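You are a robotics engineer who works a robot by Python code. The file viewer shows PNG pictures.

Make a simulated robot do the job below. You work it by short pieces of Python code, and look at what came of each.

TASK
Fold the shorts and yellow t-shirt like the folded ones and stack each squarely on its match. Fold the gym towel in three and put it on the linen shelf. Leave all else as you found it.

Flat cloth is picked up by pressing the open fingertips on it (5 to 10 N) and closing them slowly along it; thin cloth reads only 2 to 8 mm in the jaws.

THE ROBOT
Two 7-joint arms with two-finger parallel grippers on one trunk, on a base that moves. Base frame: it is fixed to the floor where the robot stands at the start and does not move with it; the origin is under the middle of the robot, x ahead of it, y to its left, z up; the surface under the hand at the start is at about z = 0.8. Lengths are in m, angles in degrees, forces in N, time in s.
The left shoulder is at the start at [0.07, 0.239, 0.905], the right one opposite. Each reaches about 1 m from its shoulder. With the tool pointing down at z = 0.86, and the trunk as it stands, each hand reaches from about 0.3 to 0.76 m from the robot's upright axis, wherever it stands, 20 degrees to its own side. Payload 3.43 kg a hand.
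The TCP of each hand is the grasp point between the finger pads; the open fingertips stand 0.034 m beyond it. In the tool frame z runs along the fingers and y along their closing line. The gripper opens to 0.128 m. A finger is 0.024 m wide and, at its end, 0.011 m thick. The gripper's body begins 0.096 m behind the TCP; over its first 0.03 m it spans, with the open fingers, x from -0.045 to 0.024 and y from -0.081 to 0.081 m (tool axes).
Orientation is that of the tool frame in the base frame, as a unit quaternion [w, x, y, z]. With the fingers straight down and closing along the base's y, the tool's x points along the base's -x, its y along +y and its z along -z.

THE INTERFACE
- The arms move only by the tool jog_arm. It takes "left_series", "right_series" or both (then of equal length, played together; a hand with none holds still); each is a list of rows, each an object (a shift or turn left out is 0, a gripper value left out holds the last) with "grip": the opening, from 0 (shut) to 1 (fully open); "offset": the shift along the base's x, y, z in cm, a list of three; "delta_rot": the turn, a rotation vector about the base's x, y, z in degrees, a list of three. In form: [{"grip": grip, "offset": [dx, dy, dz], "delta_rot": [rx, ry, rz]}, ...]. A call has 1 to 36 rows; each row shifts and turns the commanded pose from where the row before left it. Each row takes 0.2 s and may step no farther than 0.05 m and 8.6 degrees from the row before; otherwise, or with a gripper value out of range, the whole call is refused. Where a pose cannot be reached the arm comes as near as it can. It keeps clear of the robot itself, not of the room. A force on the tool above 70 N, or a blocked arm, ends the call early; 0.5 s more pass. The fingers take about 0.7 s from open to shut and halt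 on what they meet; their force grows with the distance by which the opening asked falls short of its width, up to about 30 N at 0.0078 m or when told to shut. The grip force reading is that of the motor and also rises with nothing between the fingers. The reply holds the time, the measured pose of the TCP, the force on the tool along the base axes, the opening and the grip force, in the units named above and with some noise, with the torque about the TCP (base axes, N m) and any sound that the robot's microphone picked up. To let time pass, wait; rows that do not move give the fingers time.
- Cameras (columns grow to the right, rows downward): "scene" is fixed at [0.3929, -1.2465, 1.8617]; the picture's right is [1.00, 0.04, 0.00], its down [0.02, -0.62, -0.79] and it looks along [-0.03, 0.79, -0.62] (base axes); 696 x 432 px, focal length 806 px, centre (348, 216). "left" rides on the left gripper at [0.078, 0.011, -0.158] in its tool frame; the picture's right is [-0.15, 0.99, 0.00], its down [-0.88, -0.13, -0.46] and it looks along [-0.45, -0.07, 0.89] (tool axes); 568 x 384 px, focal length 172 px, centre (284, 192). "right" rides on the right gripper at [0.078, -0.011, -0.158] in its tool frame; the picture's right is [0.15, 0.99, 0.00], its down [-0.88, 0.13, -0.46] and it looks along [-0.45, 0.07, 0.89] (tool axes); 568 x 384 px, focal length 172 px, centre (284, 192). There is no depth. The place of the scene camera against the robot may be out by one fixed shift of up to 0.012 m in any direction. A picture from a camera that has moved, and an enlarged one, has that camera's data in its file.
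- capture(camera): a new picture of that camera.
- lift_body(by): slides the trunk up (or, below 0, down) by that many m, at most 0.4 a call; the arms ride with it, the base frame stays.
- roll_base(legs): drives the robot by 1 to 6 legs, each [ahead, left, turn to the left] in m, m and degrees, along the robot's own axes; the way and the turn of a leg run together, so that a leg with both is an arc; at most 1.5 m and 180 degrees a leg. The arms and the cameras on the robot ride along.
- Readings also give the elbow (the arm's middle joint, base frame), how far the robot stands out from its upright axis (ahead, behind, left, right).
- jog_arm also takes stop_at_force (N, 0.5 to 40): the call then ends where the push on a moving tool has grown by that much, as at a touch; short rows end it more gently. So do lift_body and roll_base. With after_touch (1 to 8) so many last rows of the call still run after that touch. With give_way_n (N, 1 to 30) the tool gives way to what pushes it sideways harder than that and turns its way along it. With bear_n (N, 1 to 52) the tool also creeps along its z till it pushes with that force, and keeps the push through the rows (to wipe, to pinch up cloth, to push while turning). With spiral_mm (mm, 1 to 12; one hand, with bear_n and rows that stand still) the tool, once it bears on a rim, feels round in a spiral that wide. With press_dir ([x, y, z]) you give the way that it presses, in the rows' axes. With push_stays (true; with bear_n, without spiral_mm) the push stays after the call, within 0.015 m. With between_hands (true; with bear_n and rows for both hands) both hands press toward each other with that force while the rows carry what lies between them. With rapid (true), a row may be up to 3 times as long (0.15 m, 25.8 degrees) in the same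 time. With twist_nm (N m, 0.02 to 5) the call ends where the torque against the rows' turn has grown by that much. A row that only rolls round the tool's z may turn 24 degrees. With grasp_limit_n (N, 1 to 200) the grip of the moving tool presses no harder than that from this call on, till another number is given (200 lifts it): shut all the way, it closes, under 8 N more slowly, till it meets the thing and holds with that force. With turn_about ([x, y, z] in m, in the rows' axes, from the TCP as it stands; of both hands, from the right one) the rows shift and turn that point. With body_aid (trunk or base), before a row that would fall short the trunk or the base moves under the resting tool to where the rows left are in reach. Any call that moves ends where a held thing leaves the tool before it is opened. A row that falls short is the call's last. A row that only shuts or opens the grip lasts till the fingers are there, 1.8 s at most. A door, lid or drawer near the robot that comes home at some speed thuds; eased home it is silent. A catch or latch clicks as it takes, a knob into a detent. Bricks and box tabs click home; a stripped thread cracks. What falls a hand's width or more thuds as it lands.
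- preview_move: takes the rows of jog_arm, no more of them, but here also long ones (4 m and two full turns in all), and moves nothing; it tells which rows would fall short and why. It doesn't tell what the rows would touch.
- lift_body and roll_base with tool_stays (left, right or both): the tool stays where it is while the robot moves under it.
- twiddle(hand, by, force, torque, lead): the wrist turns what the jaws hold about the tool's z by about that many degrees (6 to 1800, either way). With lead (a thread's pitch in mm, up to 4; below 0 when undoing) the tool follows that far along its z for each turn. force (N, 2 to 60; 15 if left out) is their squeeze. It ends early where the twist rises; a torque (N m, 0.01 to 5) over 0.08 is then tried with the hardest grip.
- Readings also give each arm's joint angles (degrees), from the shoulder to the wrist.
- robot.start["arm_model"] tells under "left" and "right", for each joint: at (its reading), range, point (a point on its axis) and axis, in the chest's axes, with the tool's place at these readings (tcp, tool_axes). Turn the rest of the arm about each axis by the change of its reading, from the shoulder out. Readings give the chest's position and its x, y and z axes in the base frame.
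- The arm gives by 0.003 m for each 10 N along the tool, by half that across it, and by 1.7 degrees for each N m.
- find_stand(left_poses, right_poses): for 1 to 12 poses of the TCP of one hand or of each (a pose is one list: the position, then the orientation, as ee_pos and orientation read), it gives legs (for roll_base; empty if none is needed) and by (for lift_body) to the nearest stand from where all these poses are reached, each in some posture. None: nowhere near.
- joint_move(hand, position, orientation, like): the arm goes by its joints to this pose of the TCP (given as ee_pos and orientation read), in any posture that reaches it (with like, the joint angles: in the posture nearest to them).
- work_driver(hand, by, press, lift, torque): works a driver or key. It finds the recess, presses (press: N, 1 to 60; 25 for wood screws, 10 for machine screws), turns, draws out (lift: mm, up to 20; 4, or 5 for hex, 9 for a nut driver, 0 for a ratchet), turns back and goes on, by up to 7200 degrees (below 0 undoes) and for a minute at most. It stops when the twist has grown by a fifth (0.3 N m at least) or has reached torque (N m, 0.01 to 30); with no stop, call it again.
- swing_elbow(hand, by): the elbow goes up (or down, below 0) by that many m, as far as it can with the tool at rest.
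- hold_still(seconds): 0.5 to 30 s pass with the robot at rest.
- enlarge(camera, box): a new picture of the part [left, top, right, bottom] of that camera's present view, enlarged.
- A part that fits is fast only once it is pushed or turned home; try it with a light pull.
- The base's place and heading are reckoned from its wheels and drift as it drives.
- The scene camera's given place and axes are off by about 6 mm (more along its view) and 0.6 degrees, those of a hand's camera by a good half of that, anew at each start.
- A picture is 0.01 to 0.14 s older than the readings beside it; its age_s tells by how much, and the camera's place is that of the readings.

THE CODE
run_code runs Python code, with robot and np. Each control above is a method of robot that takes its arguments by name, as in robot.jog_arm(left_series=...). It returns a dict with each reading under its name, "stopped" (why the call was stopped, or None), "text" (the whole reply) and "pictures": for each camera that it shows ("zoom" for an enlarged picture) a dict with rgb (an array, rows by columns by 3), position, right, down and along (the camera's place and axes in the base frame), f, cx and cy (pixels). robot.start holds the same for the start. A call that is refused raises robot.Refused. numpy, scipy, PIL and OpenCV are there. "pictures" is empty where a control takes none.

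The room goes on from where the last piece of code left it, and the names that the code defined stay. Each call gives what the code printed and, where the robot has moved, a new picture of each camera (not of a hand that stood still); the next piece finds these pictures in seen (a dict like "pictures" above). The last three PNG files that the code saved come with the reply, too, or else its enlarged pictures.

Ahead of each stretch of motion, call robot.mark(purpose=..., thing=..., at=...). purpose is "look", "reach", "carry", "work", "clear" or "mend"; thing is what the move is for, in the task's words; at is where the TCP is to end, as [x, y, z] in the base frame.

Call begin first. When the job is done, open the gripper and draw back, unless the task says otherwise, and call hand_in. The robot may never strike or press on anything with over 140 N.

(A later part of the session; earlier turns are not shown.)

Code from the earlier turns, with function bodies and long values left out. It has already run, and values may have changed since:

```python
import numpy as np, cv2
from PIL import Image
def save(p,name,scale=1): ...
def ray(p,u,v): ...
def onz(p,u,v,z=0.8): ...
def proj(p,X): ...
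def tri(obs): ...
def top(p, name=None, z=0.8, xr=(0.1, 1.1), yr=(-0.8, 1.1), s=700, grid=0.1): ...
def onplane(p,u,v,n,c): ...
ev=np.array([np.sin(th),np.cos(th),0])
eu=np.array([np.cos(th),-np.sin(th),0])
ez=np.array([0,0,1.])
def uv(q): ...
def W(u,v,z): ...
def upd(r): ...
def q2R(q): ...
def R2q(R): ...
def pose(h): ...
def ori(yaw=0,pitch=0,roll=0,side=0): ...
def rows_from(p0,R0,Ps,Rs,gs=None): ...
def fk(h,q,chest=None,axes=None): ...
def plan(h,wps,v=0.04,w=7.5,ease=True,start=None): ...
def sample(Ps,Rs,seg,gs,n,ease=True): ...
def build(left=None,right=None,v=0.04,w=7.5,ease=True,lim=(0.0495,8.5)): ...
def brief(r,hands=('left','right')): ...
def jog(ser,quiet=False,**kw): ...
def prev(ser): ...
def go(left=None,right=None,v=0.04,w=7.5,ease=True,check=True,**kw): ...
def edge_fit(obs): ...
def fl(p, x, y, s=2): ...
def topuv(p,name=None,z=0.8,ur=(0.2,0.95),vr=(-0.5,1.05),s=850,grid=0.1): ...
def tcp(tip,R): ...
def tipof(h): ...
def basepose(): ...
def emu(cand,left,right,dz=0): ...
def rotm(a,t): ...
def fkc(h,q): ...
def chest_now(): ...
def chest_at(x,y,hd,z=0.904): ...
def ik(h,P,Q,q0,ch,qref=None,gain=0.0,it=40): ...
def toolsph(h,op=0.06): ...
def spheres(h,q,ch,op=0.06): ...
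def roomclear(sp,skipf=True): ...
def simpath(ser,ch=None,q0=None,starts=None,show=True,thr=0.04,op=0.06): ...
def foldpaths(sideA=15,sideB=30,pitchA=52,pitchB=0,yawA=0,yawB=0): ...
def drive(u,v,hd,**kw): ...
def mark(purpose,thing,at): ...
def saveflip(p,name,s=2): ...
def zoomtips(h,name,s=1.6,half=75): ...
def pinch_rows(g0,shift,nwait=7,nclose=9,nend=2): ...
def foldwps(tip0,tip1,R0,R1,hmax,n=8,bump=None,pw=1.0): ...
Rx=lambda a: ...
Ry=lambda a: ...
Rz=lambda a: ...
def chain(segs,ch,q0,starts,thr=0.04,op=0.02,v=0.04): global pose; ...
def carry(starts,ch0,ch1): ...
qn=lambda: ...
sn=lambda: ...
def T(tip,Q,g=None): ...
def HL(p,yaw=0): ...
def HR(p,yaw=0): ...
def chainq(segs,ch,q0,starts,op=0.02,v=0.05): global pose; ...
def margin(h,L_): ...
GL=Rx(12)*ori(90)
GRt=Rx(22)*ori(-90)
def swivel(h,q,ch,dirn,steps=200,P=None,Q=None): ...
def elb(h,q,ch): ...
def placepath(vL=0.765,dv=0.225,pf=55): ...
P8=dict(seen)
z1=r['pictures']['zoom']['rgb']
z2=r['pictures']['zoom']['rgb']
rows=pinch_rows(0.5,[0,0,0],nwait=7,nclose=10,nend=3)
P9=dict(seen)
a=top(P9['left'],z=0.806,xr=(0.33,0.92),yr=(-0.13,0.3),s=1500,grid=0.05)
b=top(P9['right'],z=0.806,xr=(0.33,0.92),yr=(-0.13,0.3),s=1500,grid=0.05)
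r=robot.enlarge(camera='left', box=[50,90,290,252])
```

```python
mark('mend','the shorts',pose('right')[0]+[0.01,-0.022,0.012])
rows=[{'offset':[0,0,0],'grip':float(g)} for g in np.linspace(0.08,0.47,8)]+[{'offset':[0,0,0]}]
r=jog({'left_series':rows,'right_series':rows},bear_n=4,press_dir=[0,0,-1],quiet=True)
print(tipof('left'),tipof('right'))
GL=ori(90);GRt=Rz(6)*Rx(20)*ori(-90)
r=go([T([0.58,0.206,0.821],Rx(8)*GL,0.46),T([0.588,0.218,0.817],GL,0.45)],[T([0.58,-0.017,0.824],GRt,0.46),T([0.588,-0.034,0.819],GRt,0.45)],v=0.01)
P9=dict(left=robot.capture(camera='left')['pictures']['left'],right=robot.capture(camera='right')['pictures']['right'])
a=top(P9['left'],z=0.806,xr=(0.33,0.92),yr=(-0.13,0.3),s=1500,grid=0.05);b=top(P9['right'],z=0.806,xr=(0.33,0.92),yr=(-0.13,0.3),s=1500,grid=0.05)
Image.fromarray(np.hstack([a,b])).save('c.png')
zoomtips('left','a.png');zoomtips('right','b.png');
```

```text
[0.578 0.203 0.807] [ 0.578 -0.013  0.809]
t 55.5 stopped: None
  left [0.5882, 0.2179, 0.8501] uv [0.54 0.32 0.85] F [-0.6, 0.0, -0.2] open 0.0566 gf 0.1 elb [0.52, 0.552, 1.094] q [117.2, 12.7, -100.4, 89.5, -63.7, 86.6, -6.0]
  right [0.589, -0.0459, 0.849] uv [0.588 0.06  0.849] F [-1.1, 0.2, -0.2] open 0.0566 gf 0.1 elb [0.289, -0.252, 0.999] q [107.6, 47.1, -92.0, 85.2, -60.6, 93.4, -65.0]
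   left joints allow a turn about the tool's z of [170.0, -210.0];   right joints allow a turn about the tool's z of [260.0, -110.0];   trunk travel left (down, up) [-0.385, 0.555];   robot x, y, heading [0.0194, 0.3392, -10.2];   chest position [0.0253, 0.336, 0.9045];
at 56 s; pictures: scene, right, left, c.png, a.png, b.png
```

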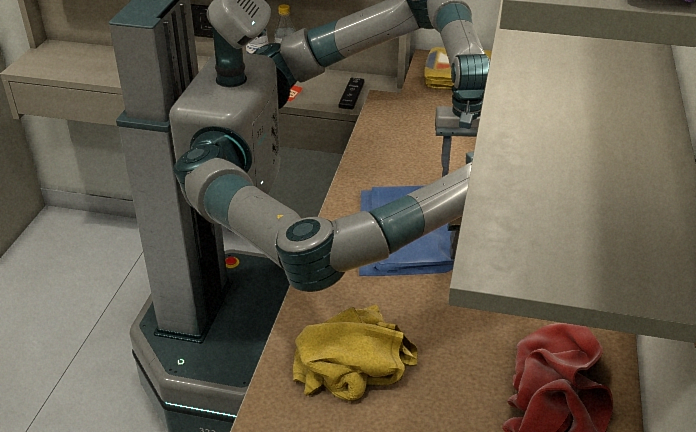

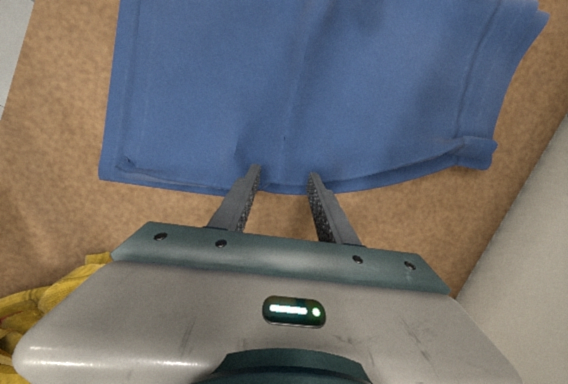

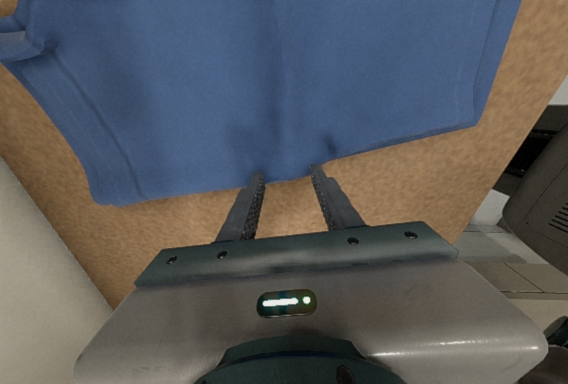

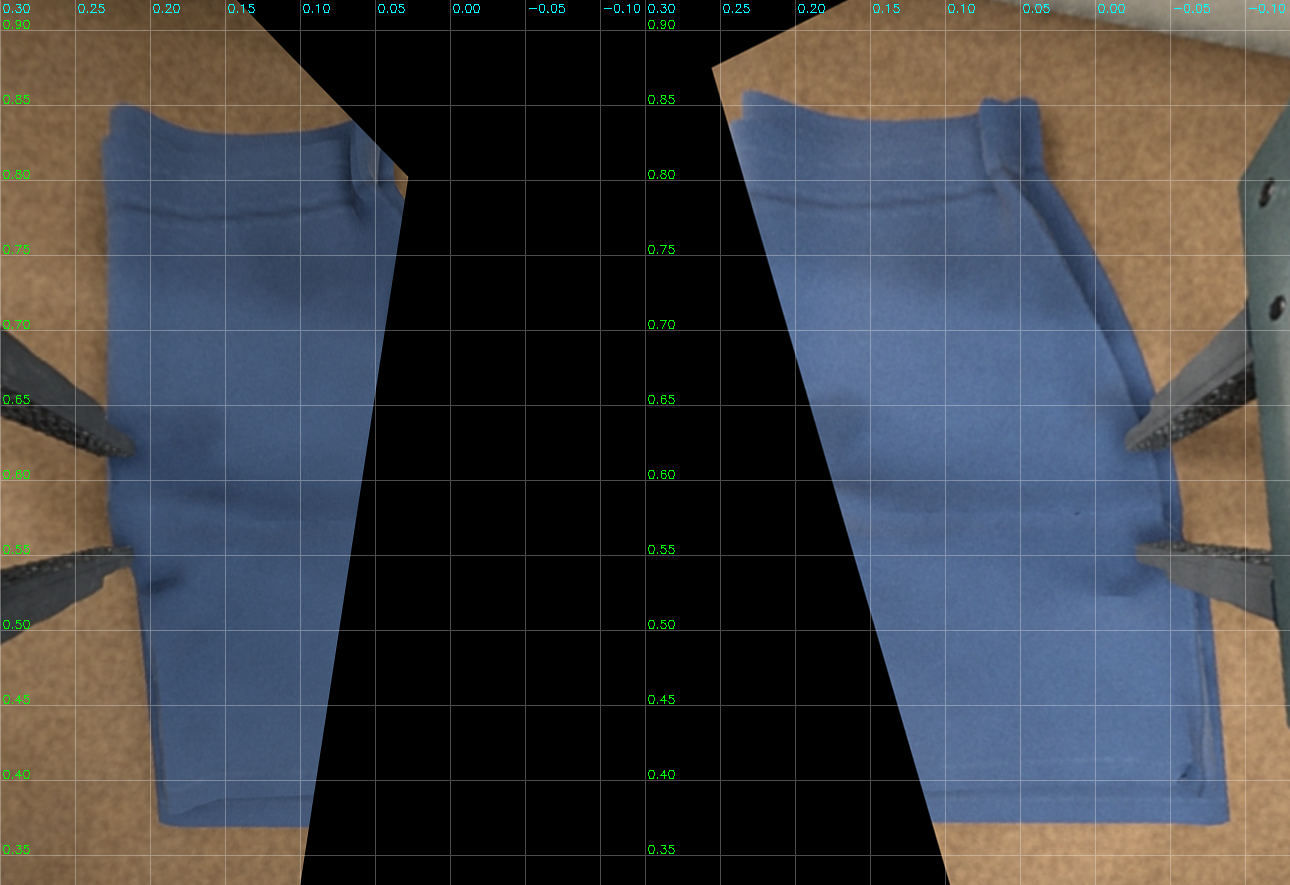

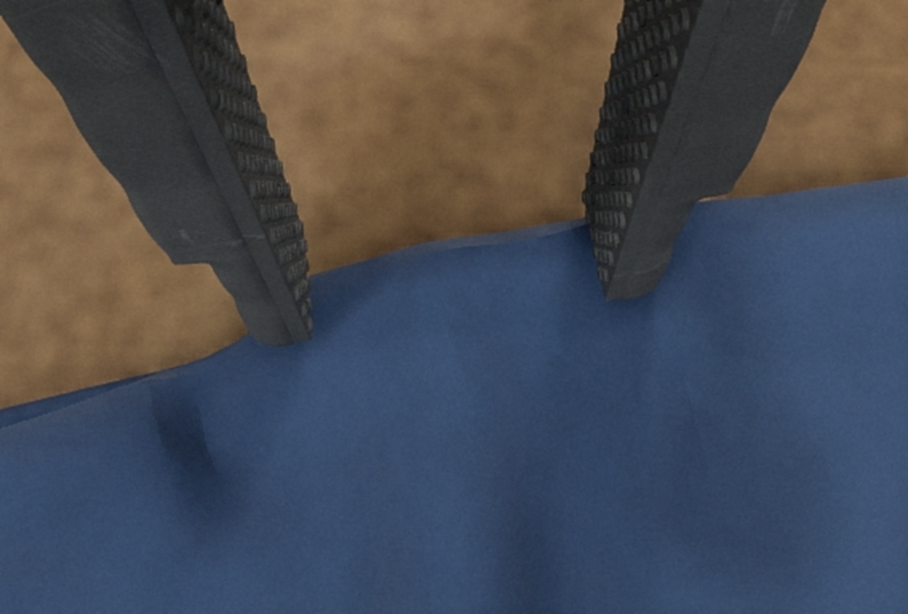

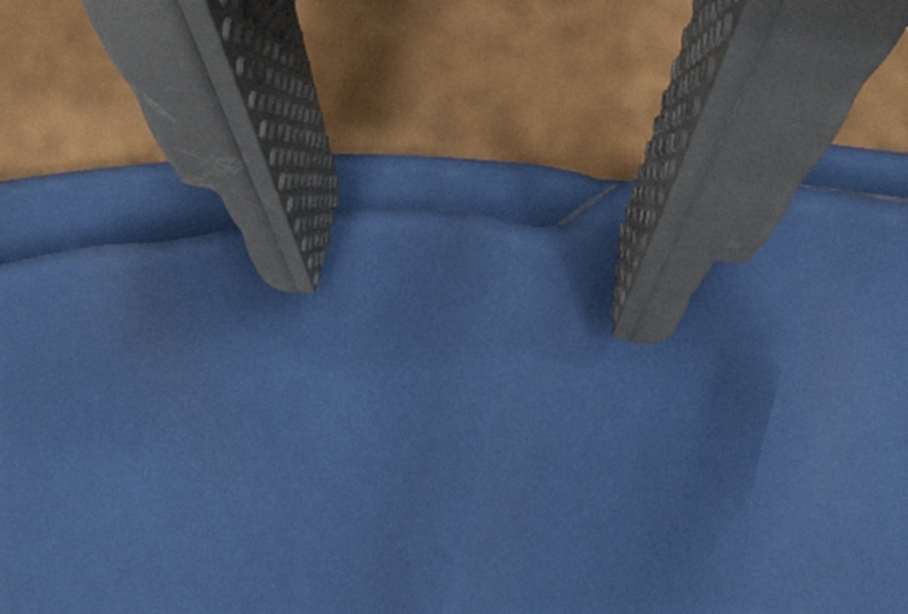

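```python
GRt=Rz(11)*Rx(20)*ori(-90)
a=T([0.590,0.217,0.810],GL,0.45);b=T([0.587,-0.040,0.812],GRt,0.45)
r=go([a],[b],v=0.01,quiet=True,check=False)
rows=pinch_rows(0.45,[0,0,0],nwait=6,nclose=9,nend=2)
r=jog({'left_series':rows,'right_series':rows},bear_n=8,press_dir=[0,0,-1])
print(tipof('left'),tipof('right'))
P9=dict(left=robot.capture(camera='left')['pictures']['left'],right=robot.capture(camera='right')['pictures']['right'])
a=top(P9['left'],z=0.806,xr=(0.33,0.92),yr=(-0.13,0.3),s=1500,grid=0.05);b=top(P9['right'],z=0.806,xr=(0.33,0.92),yr=(-0.13,0.3),s=1500,grid=0.05)
Image.fromarray(np.hstack([a,b])).save('c.png')
zoomtips('left','a.png',half=55);zoomtips('right','b.png',half=55);
```

```text
t 64.8 stopped: None
  left [0.589, 0.2167, 0.8395] uv [0.541 0.319 0.84 ] F [-1.1, -2.4, 8.5] open 0.0077 gf 13.0 elb [0.524, 0.552, 1.086] q [116.0, 12.8, -100.5, 89.6, -64.5, 85.8, -5.9]
  right [0.5882, -0.052, 0.8384] uv [0.588 0.054 0.838] F [-2.7, -1.0, 8.4] open 0.007 gf 4.2 elb [0.295, -0.25, 0.991] q [105.9, 46.5, -91.5, 83.3, -60.9, 95.5, -71.2]
   left joints allow a turn about the tool's z of [170.0, -210.0];   right joints allow a turn about the tool's z of [260.0, -100.0];   trunk travel left (down, up) [-0.385, 0.555];   robot x, y, heading [0.0194, 0.3392, -10.2];   chest position [0.0239, 0.3363, 0.9046];
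[0.589 0.217 0.806] [ 0.586 -0.041  0.806]
at 65 s; pictures: scene, right, left, c.png, a.png, b.png
```

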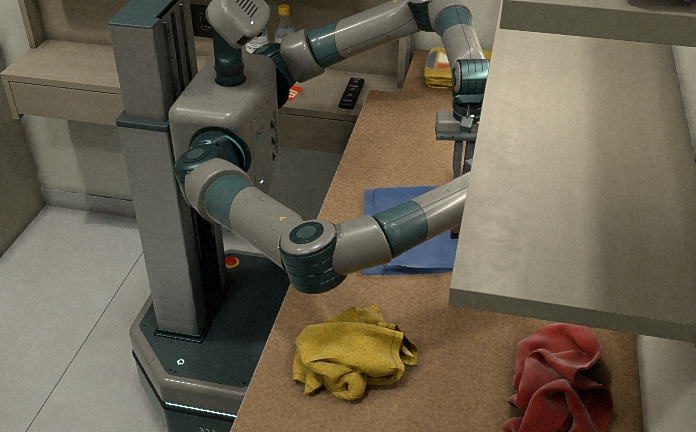

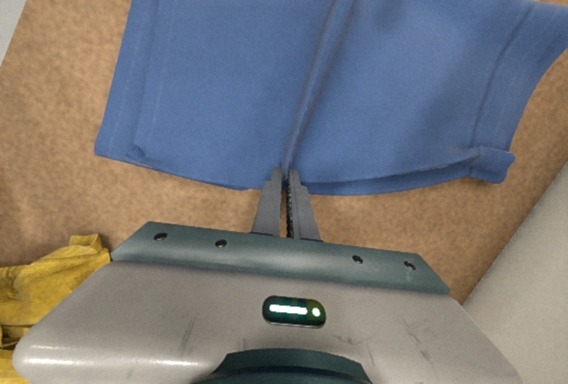

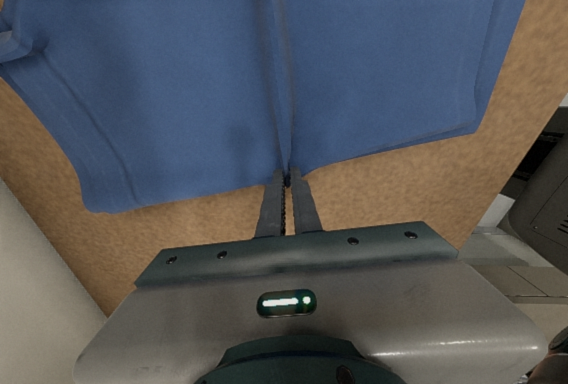

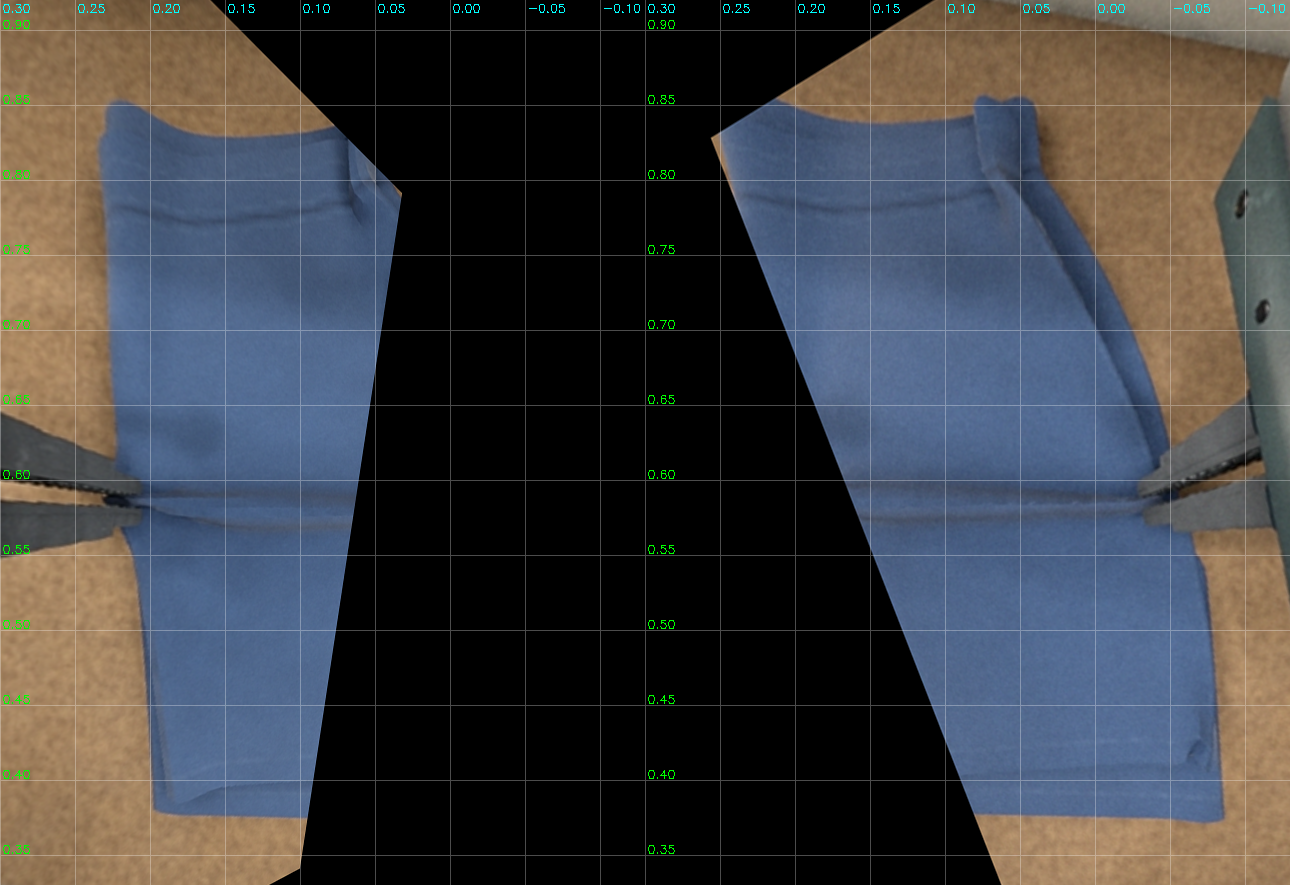

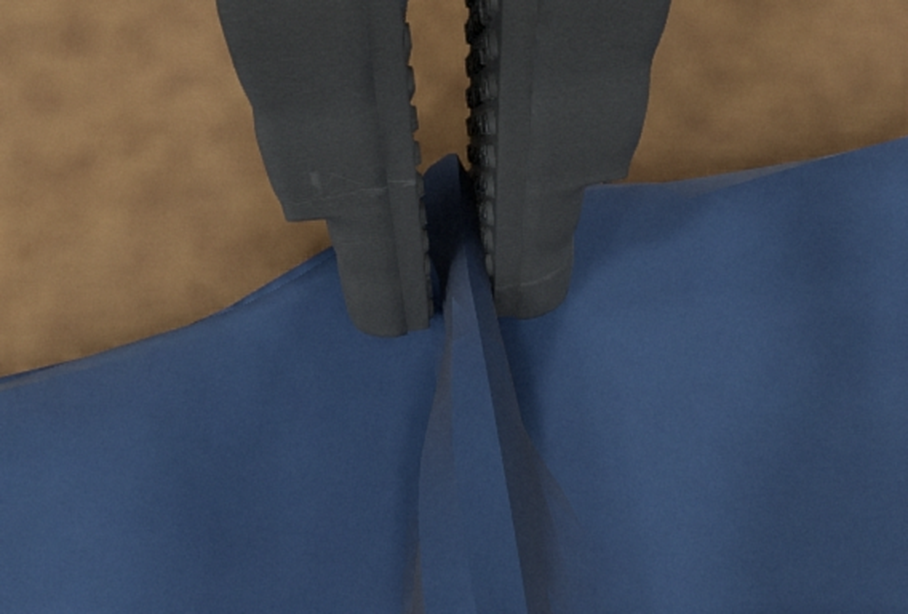

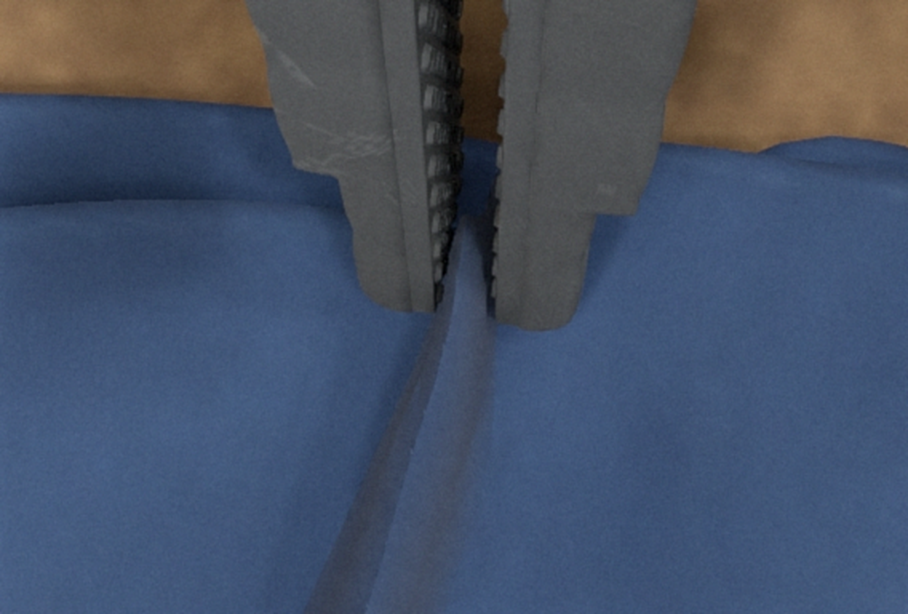

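```python
GR2=Rx(5)*ori(0,8)
mark('mend','the shorts',tcp([0.587,-0.038,0.805],GR2))
rows=[{'offset':[0,0,0],'grip':float(g)} for g in np.linspace(0.08,0.40,6)]
r=jog({'right_series':rows},bear_n=4,press_dir=[0,0,-1],quiet=True)
wp=[T([0.586,-0.041,0.828],Rz(20)*Ry(-3)*Rx(18)*ori(-90),0.4),T([0.587,-0.04,0.828],Rx(10)*Ry(-8)*ori(-20),0.4),T([0.587,-0.039,0.818],GR2,0.4)]
ser=build(None,wp);print(prev(ser));o=simpath(ser)
r=jog(ser)
p=robot.capture(camera='right')['pictures']['right'];top(p,'a.png',z=0.805,xr=(0.4,0.75),yr=(-0.13,0.27),s=2200,grid=0.025)
zoomtips('right','b.png',half=70);
```

```text
every row is in reach
clear: {('right', 'shelf'): (0.003, 'row', 6, 'sph', 27)} arms 0.085 12 ikerr {'right': np.float64(0.0)}
  end q right [ 106.   48.  -86.   98.  -78.   95. -138.]
t 70.5 stopped: None
  right [0.582, -0.0418, 0.8496] uv [0.58  0.063 0.85 ] F [1.0, 0.2, 0.3] open 0.0512 gf 0.6 elb [0.287, -0.255, 0.993] q [105.8, 47.7, -85.0, 98.6, -78.3, 95.6, -137.5]
   right joints allow a turn about the tool's z of [310.0, -30.0];   trunk travel left (down, up) [-0.385, 0.555];   robot x, y, heading [0.0194, 0.3392, -10.2];   chest position [0.0246, 0.3361, 0.9045];
at 71 s; pictures: scene, right, a.png, b.png
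```

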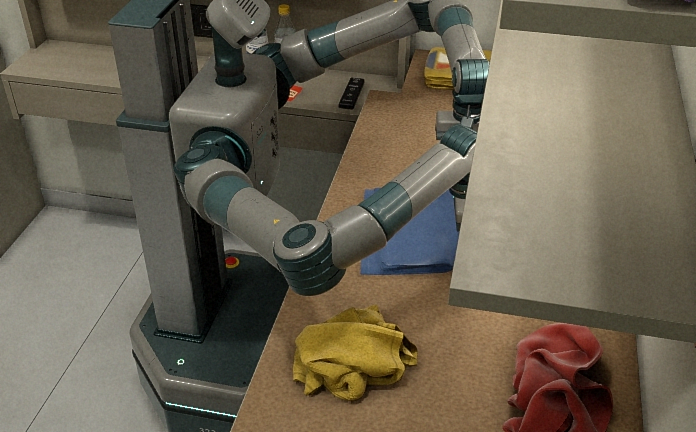

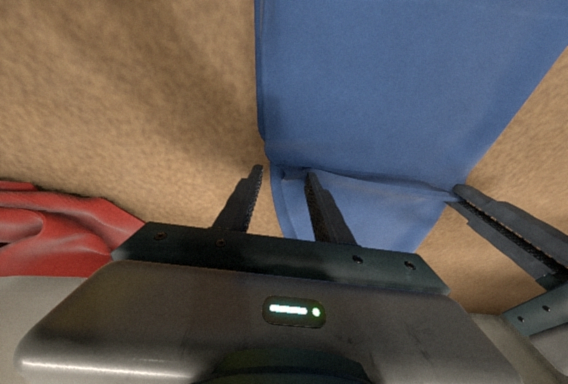

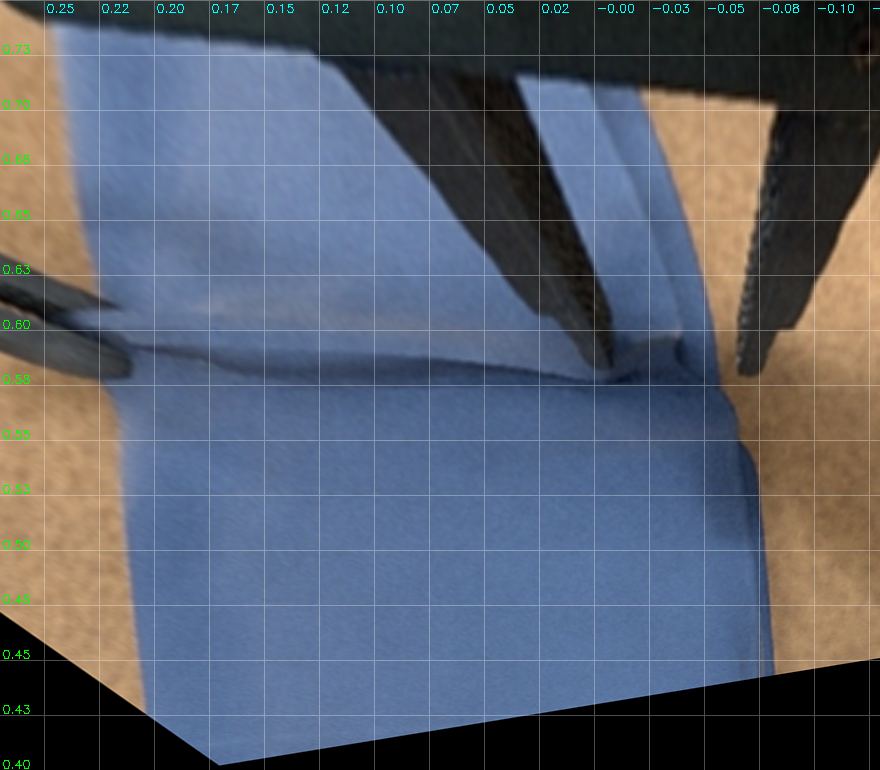

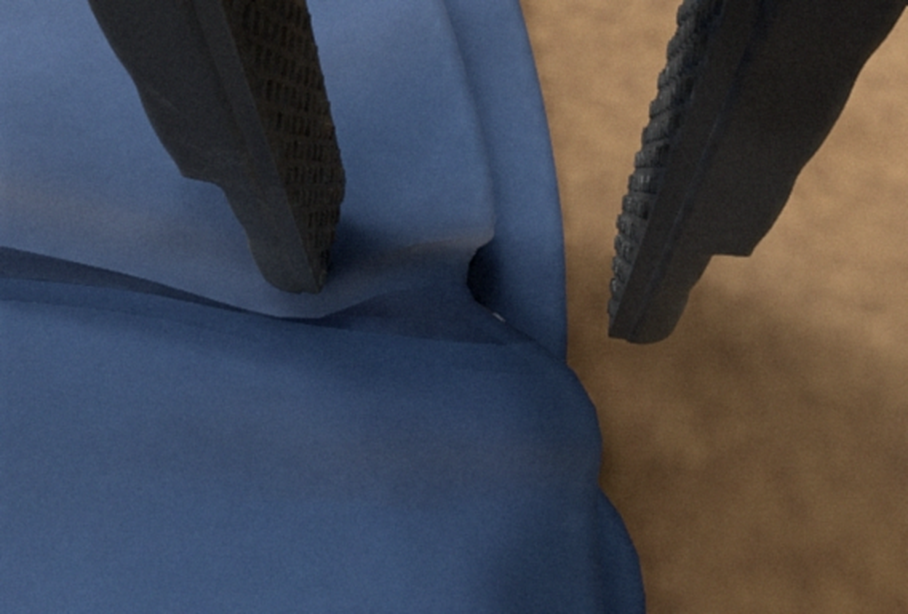

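```python
GR2=Rx(9)*ori(0,8)
r=go(None,[T([0.598,-0.034,0.812],GR2,0.42)],v=0.01,quiet=True,check=False)
r=jog({'right_series':pinch_rows(0.42,[0,0.018,0],nwait=5,nclose=9,nend=2)},bear_n=8,press_dir=[0,0,-1])
print(tipof('left'),tipof('right'))
zoomtips('right','b.png',half=60);
p=robot.capture(camera='left')['pictures']['left'];save(p,'a.png',1.5)
```

```text
t 74.8 stopped: None
  right [0.5929, -0.0232, 0.8399] uv [0.587 0.083 0.84 ] F [-1.0, -4.6, 8.5] open 0.008 gf 27.2 elb [0.295, -0.252, 0.982] q [103.4, 46.8, -83.6, 97.8, -77.7, 92.5, -136.5]
   right joints allow a turn about the tool's z of [330.0, -30.0];   trunk travel left (down, up) [-0.385, 0.555];   robot x, y, heading [0.0194, 0.3392, -10.2];   chest position [0.024, 0.336, 0.9045];
[0.589 0.216 0.806] [ 0.598 -0.018  0.807]
at 75 s; pictures: scene, right, b.png, a.png
```

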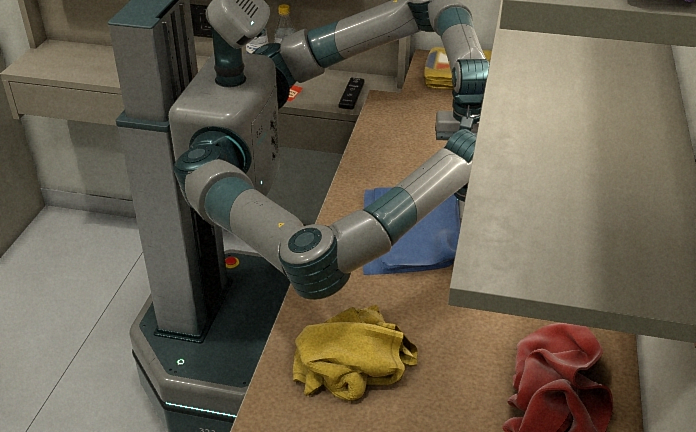

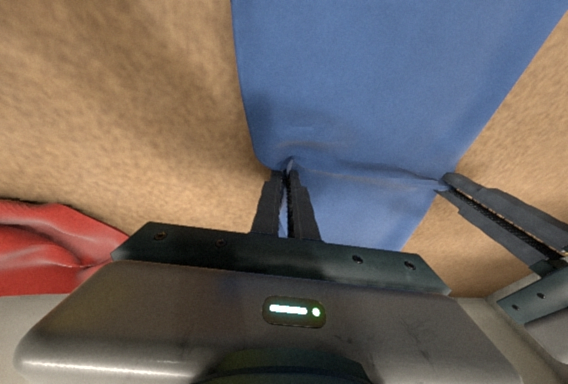

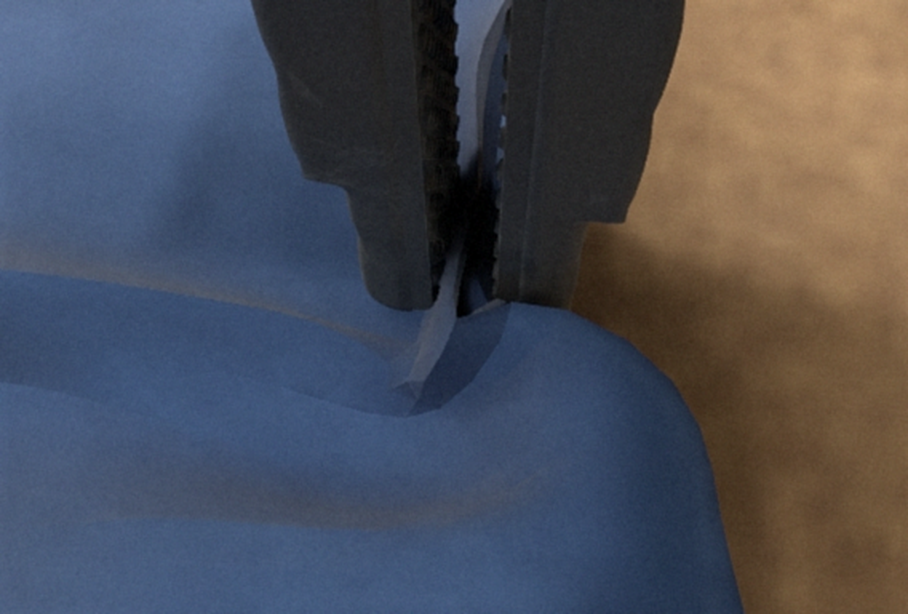

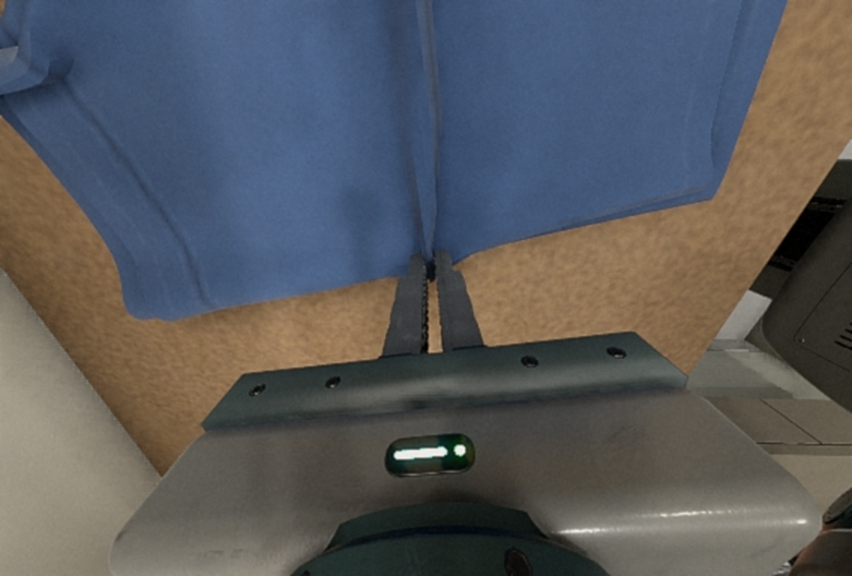

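```python
def HL(p,yaw=0,lean=10): return Rz(-10.3+yaw)*Ry(-p)*Rx(lean)*ori(90)
def HR(p,yaw=0,lean=18): return Rz(-10.3+yaw)*Ry(-p)*Rx(lean)*ori(0)
DV=0.236
lift={'left':[T([0.58,0.217,0.835],HL(14,10,2),0),T([0.555,0.217,0.92],HL(35,9,5),0),T(W(0.50,0.33,1.02),HL(52,4,8),0),T(W(0.50,0.36,1.12),HL(62),0)],
      'right':[T([0.585,-0.018,0.835],HR(22,10,10),0),T([0.557,-0.019,0.92],HR(40,9,13),0),T(W(0.52,0.33-DV,1.02),HR(55,4,16),0),T(W(0.50,0.36-DV,1.12),HR(62),0)]}
ch0=chest_now();q2,s2=chain(lift,ch0,qn(),sn())
for bu,bv,bh,dz in [(0.04,0.19,12,0.14),(0.05,0.17,10,0.13),(0.04,0.21,14,0.15)]:
    b=W(bu,bv,0);ch1=chest_at(b[0],b[1],bh,0.904+dz);s3=carry(s2,ch0,ch1)
    _,_,o=chainq(placepath(0.775,DV),ch1,q2,s3,v=0.05)
    print((bu,bv,bh,dz),uv(s3['left'][0]),uv(s3['right'][0]),{k:v[::2] for k,v in o[1].items() if v[0]<0.05},'arms',round(o[2],3),'err',[float(round(max(a[1] for a in o[0][h]),3)) for h in o[0]],[margin(h,o[0][h]) for h in o[0]])
mark('carry','the shorts',tcp(W(0.63,0.54,1.222),HR(55)))
r=go(lift['left'][:2],lift['right'][:2],v=0.02,w=5)
r=robot.enlarge(camera='scene', box=[340,150,500,285]);save(r['pictures']['zoom'],'a.png',1.5)
```

```text
clear: {('left', 'shelf'): (0.032, 'row', 0, 'sph', 27), ('right', 'shelf'): (0.03, 'row', 0, 'sph', 27)} arms 0.061 10 ikerr {'left': np.float64(0.0), 'right': np.float64(0.0)}
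  end q left [153.  14. -99. 112. -91.  91.   8.]
  end q right [ 125.   57.  -66.  125.  -93.   83. -115.]
(0.04, 0.19, 12, 0.14) [0.502 0.399 1.275] [0.594 0.177 1.275] {('left', 'shelf'): (0.013, 29, 5), ('left', 'upper'): (0.008, 13, 10), ('left', 'wall'): (0.031, 18, 5), ('right', 'shelf'): (0.005, 0, 35), ('right', 'upper'): (0.029, 12, 11), ('right', 'wall'): (0.031, 18, 0)} arms 0.055 err [0.0, 0.0] [(9, 1), (9, 5)]
(0.05, 0.17, 10, 0.13) [0.519 0.363 1.265] [0.603 0.138 1.265] {('left', 'shelf'): (0.013, 30, 5), ('left', 'upper'): (0.008, 14, 10), ('left', 'wall'): (0.031, 19, 5), ('right', 'shelf'): (0.005, 0, 35), ('right', 'upper'): (0.029, 13, 11), ('right', 'wall'): (0.031, 19, 0)} arms 0.055 err [0.0, 0.0] [(9, 1), (10, 5)]
(0.04, 0.21, 14, 0.15) [0.494 0.435 1.285] [0.594 0.216 1.285] {('left', 'shelf'): (0.013, 27, 5), ('left', 'upper'): (0.009, 12, 10), ('left', 'wall'): (0.031, 17, 5), ('right', 'shelf'): (0.0, 0, 35), ('right', 'upper'): (0.029, 11, 11), ('right', 'wall'): (0.031, 17, 0)} arms 0.053 err [0.0, 0.0] [(9, 1), (8, 5)]
t 77.1 stopped: None
  left [0.5372, 0.2153, 0.9429] uv [0.49  0.308 0.943] F [-0.4, -0.7, -0.4] open 0.0042 gf 29.9 elb [0.435, 0.528, 1.209] q [136.2, 7.4, -101.7, 108.7, -80.0, 87.0, 16.9]
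  right [0.5366, -0.0242, 0.9412] uv [0.532 0.072 0.941] F [-0.1, 0.8, -3.2] open 0.007 gf 24.0 elb [0.186, -0.309, 0.983] q [108.4, 62.7, -74.2, 122.6, -88.5, 77.2, -130.1]
   left joints allow a turn about the tool's z of [190.0, -180.0];   right joints allow a turn about the tool's z of [300.0, -40.0];   trunk travel left (down, up) [-0.385, 0.555];   robot x, y, heading [0.0194, 0.3392, -10.2];   chest position [0.0244, 0.3359, 0.9038];
at 77 s; pictures: scene, right, left, a.png
```

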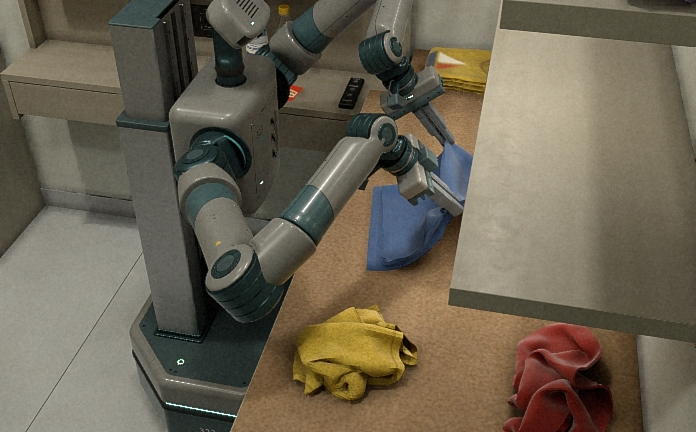

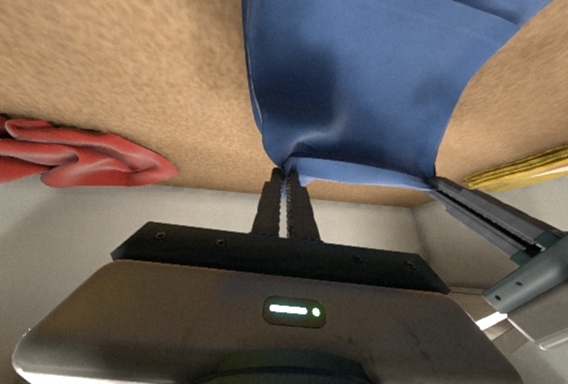

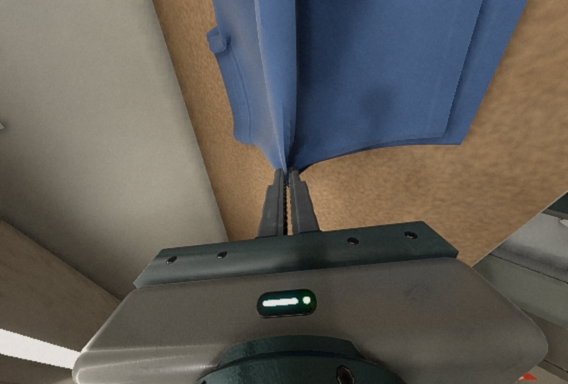

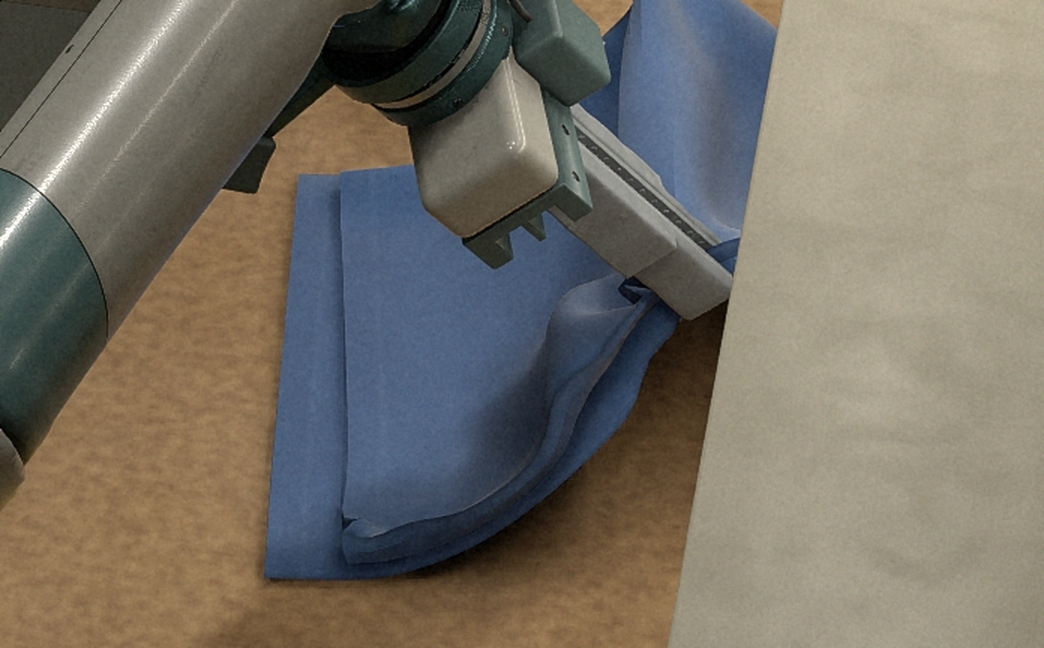

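```python
def simdrive(q,ch0,ch1,n=6):
    w={}
    h0=np.degrees(np.arctan2(ch0[1][1,0],ch0[1][0,0]));h1=np.degrees(np.arctan2(ch1[1][1,0],ch1[1][0,0]))
    for s in np.linspace(0,1,n):
        ch=(ch0[0]*(1-s)+ch1[0]*s,rotm([0,0,1],np.radians(h0*(1-s)+h1*s)))
        for h in q:
            for k,(d,j) in roomclear(spheres(h,q[h],ch)).items():
                if d<0.06 and d<w.get((h,k),(9,))[0]: w[(h,k)]=(d,round(float(s),1),j)
    print('drive',w)
lift2={'left':[T(W(0.50,0.33,1.03),HL(52,4,8),0),T(W(0.48,0.40,1.18),HL(68,-3),0),T(W(0.49,0.44,1.33),HL(82,-8),0)],
      'right':[T(W(0.52,0.33-DV,1.03),HR(55,4,16),0),T(W(0.47,0.40-DV,1.18),HR(68,-3),0),T(W(0.457,0.44-DV+0.002,1.33),HR(82,-8),0)]}
ch0=chest_now();q2,s2=chain(lift2,ch0,qn(),sn())
for bu,bv,bh,dz in [(0.04,0.19,12,0.14),(0.05,0.17,10,0.13)]:
    b=W(bu,bv,0);ch1=chest_at(b[0],b[1],bh,0.904+dz);s3=carry(s2,ch0,ch1)
    simdrive(q2,(ch0[0]+[0,0,dz],ch0[1]),ch1)
    _,_,o=chainq(placepath(0.775,DV),ch1,q2,s3,v=0.05)
    print((bu,bv,bh,dz),uv(s3['left'][0]),uv(s3['right'][0]),{k:v[::2] for k,v in o[1].items() if v[0]<0.06},'arms',round(o[2],3),'err',[float(round(max(a[1] for a in o[0][h]),3)) for h in o[0]],[margin(h,o[0][h]) for h in o[0]])
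    print([elb('right',a[0],ch1) for a in o[0]['right']][::4])
r=go(lift2['left'][:1],lift2['right'][:1],v=0.025,w=5)
r=robot.enlarge(camera='scene', box=[340,100,500,265]);save(r['pictures']['zoom'],'a.png',1.5)
```

```text
clear: {} arms 0.061 9 ikerr {'left': np.float64(0.0), 'right': np.float64(0.0)}
  end q left [ 159.   28.  -92.  105. -104.   87.  -13.]
  end q right [ 143.   37.  -66.  111. -106.   94. -111.]
drive {('right', 'upper'): (0.039, 1.0, 0)}
(0.04, 0.19, 12, 0.14) [0.457 0.472 1.475] [0.517 0.239 1.475] {('left', 'shelf'): (0.015, 21, 5), ('left', 'upper'): (0.008, 8, 10), ('left', 'wall'): (0.031, 12, 5), ('right', 'shelf'): (0.027, 21, 0), ('right', 'upper'): (0.03, 7, 11), ('right', 'wall'): (0.031, 12, 0)} arms 0.059 err [0.0, 0.0] [(10, 1), (9, 5)]
[array([ 0.466, -0.125,  1.354]), array([ 0.466, -0.033,  1.375]), array([0.519, 0.023, 1.323]), array([0.504, 0.146, 1.299]), array([0.504, 0.12 , 1.313]), array([0.505, 0.131, 1.306]), array([0.485, 0.11 , 1.338])]
drive {('right', 'upper'): (0.045, 1.0, 0)}
(0.05, 0.17, 10, 0.13) [0.476 0.438 1.465] [0.528 0.202 1.465] {('left', 'shelf'): (0.014, 22, 5), ('left', 'upper'): (0.009, 9, 10), ('left', 'wall'): (0.032, 13, 5), ('right', 'shelf'): (0.026, 22, 0), ('right', 'upper'): (0.031, 7, 11), ('right', 'wall'): (0.031, 13, 0)} arms 0.059 err [0.0, 0.0] [(9, 1), (10, 5)]
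[array([ 0.465, -0.156,  1.345]), array([ 0.449, -0.04 ,  1.382]), array([0.506, 0.009, 1.33 ]), array([0.501, 0.14 , 1.285]), array([0.5  , 0.127, 1.294]), array([0.502, 0.13 , 1.29 ]), array([0.483, 0.13 , 1.311]), array([0.502, 0.016, 1.333])]
t 79.3 stopped: None
  left [0.5236, 0.2325, 1.0514] uv [0.474 0.322 1.051] F [-0.2, -1.5, -0.5] open 0.0038 gf 30.0 elb [0.373, 0.551, 1.262] q [147.3, 9.0, -99.5, 111.8, -85.8, 91.3, 14.8]
  right [0.5001, -0.0075, 1.0485] uv [0.493 0.082 1.048] F [0.8, -0.1, -3.9] open 0.007 gf 25.0 elb [0.167, -0.308, 1.013] q [116.1, 63.3, -66.9, 127.9, -91.8, 78.3, -121.7]
   left joints allow a turn about the tool's z of [180.0, -160.0];   right joints allow a turn about the tool's z of [290.0, -50.0];   trunk travel left (down, up) [-0.385, 0.555];   robot x, y, heading [0.0194, 0.3392, -10.2];   chest position [0.0241, 0.3359, 0.9044];
at 79 s; pictures: scene, right, left, a.png
```

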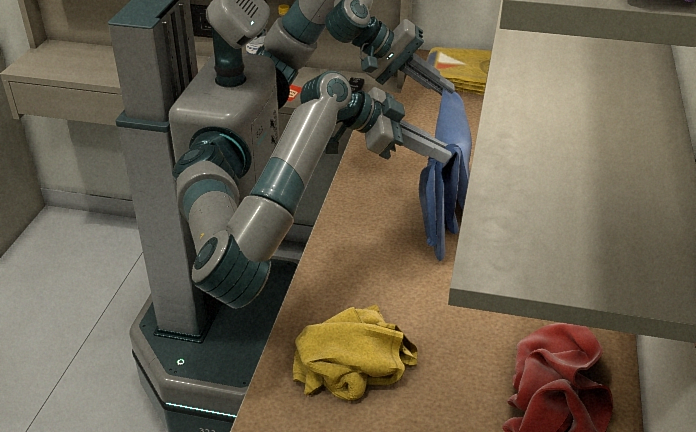

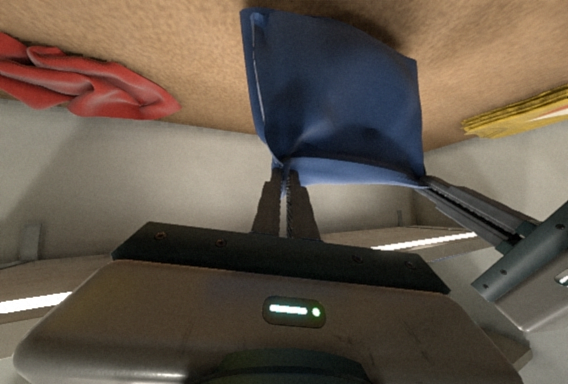

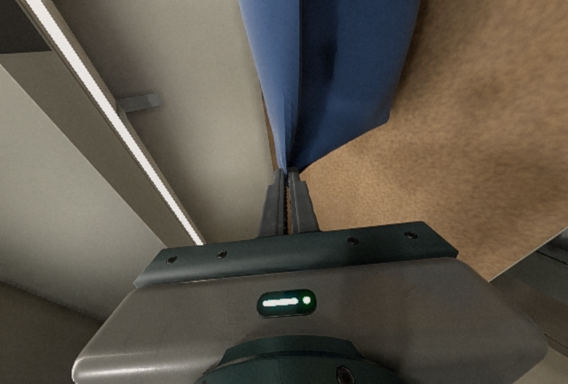

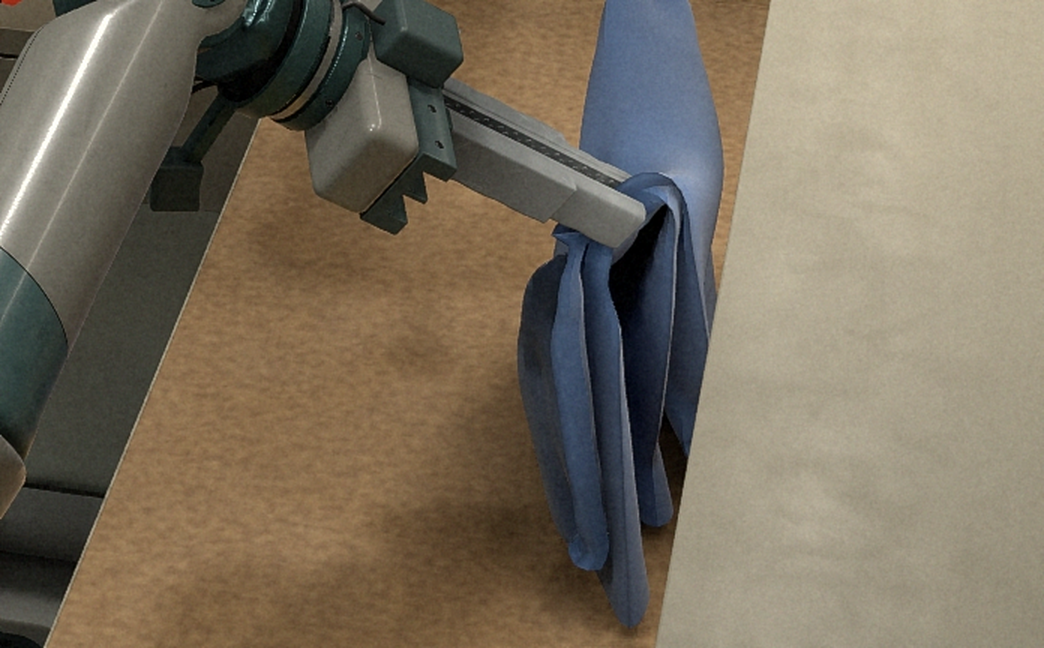

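```python
r=go(lift2['left'][1:],lift2['right'][1:],v=0.035,w=6)
r=upd(robot.lift_body(by=0.14));brief(r)
r=drive(0.04,0.19,12)
```

```text
t 85.3 stopped: None
  left [0.5281, 0.3512, 1.3345] uv [0.457 0.44  1.335] F [0.3, -1.1, -0.4] open 0.0038 gf 30.5 elb [0.324, 0.706, 1.263] q [155.7, 28.8, -87.0, 105.6, -105.8, 91.4, -14.8]
  right [0.4531, 0.1219, 1.3349] uv [0.424 0.201 1.335] F [2.6, -0.6, -4.8] open 0.007 gf 24.7 elb [0.206, -0.173, 1.205] q [143.6, 36.3, -66.1, 111.0, -105.9, 93.5, -110.8]
   left joints allow a turn about the tool's z of [160.0, -190.0];   right joints allow a turn about the tool's z of [290.0, -60.0];   trunk travel left (down, up) [-0.385, 0.555];   robot x, y, heading [0.0194, 0.3392, -10.2];   chest position [0.0239, 0.3372, 0.9049];
t 87.7 stopped: None
  left [0.5286, 0.351, 1.4738] uv [0.457 0.44  1.474] F [0.5, -1.2, 0.0] open 0.0038 gf 30.4 elb [0.324, 0.705, 1.402] q [155.6, 28.7, -86.9, 105.6, -105.8, 91.5, -14.9]
  right [0.4541, 0.1217, 1.4741] uv [0.425 0.201 1.474] F [2.3, -1.0, -4.3] open 0.007 gf 24.7 elb [0.204, -0.174, 1.345] q [143.8, 36.3, -66.5, 111.0, -105.8, 93.2, -110.7]
   trunk travel left (down, up) [-0.525, 0.415];   robot x, y, heading [0.0194, 0.3392, -10.2];   chest position [0.0244, 0.337, 1.0444];
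t 90.1 stopped: None
  left [0.5356, 0.3817, 1.4744] uv [0.459 0.471 1.474] F [1.1, -0.8, -0.2] open 0.0038 gf 29.8 elb [0.213, 0.633, 1.402] q [155.5, 28.8, -86.8, 105.8, -106.1, 91.4, -14.5]
  right [0.5534, 0.1413, 1.4747] uv [0.519 0.238 1.475] F [3.0, -0.6, -4.4] open 0.007 gf 24.4 elb [0.435, -0.227, 1.346] q [143.9, 36.3, -66.5, 111.0, -105.7, 93.3, -110.7]
   trunk travel left (down, up) [-0.525, 0.415];   robot x, y, heading [0.0748, 0.1777, 11.7];   chest position [0.0749, 0.1776, 1.0445];
base uv [0.042 0.188 0.   ]
at 90 s; pictures: scene, right, left
```

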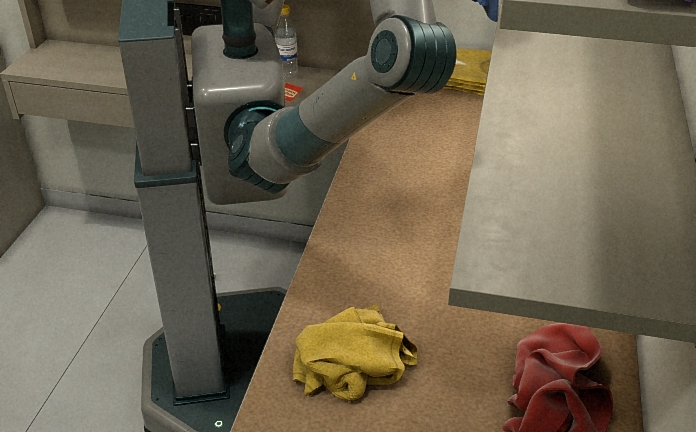

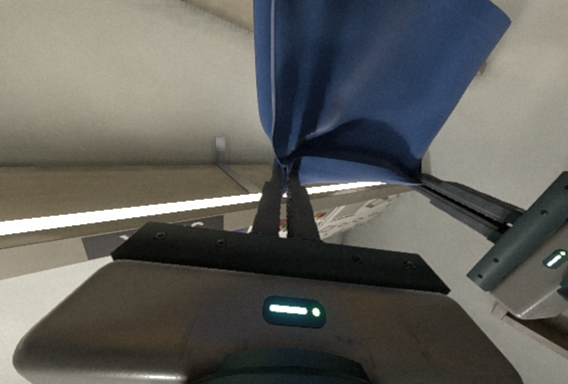

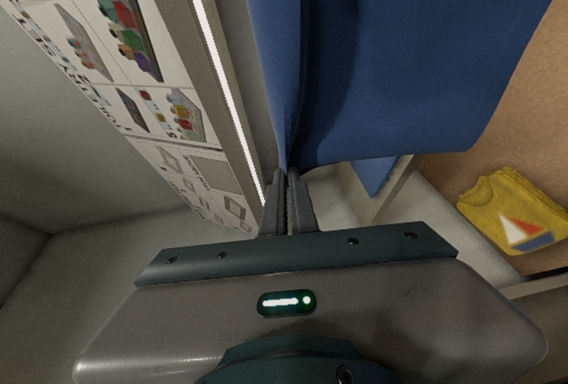

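```python
P10=dict(seen)
def rect(p,name,n,c,a0,a1,b0,b1,s=1800):
    # wall-parallel plane u=c : columns v from a0 to a1, rows z from b0 to b1
    vs=np.linspace(a0,a1,int(abs(a1-a0)*s));zs=np.linspace(b0,b1,int(abs(b1-b0)*s));V,Z=np.meshgrid(vs,zs)
    X=c*eu+V[...,None]*ev+Z[...,None]*ez;u_,zz=proj(p,X);u_=u_-0.5;u_[zz<0.01]=-100
    im=cv2.remap(p['rgb'],u_[...,0].astype(np.float32),u_[...,1].astype(np.float32),cv2.INTER_CUBIC);Image.fromarray(im).save(name)
r=robot.enlarge(camera='left', box=[0,0,230,150]);rect(r['pictures']['zoom'],'a.png',eu,0.6,0.8,0.35,1.85,1.52,2200)
r=robot.enlarge(camera='left', box=[110,120,270,240]);rect(r['pictures']['zoom'],'b.png',eu,0.6,1.0,0.55,1.85,1.52,2200)
r=robot.enlarge(camera='left', box=[320,130,450,230]);Zm=r['pictures']['zoom'];topuv(Zm,'c.png',z=1.203,ur=(0.5,0.95),vr=(0.55,1.05),s=1600,grid=0.05)
```

```text
at 94 s; pictures: a.png, b.png, c.png
```

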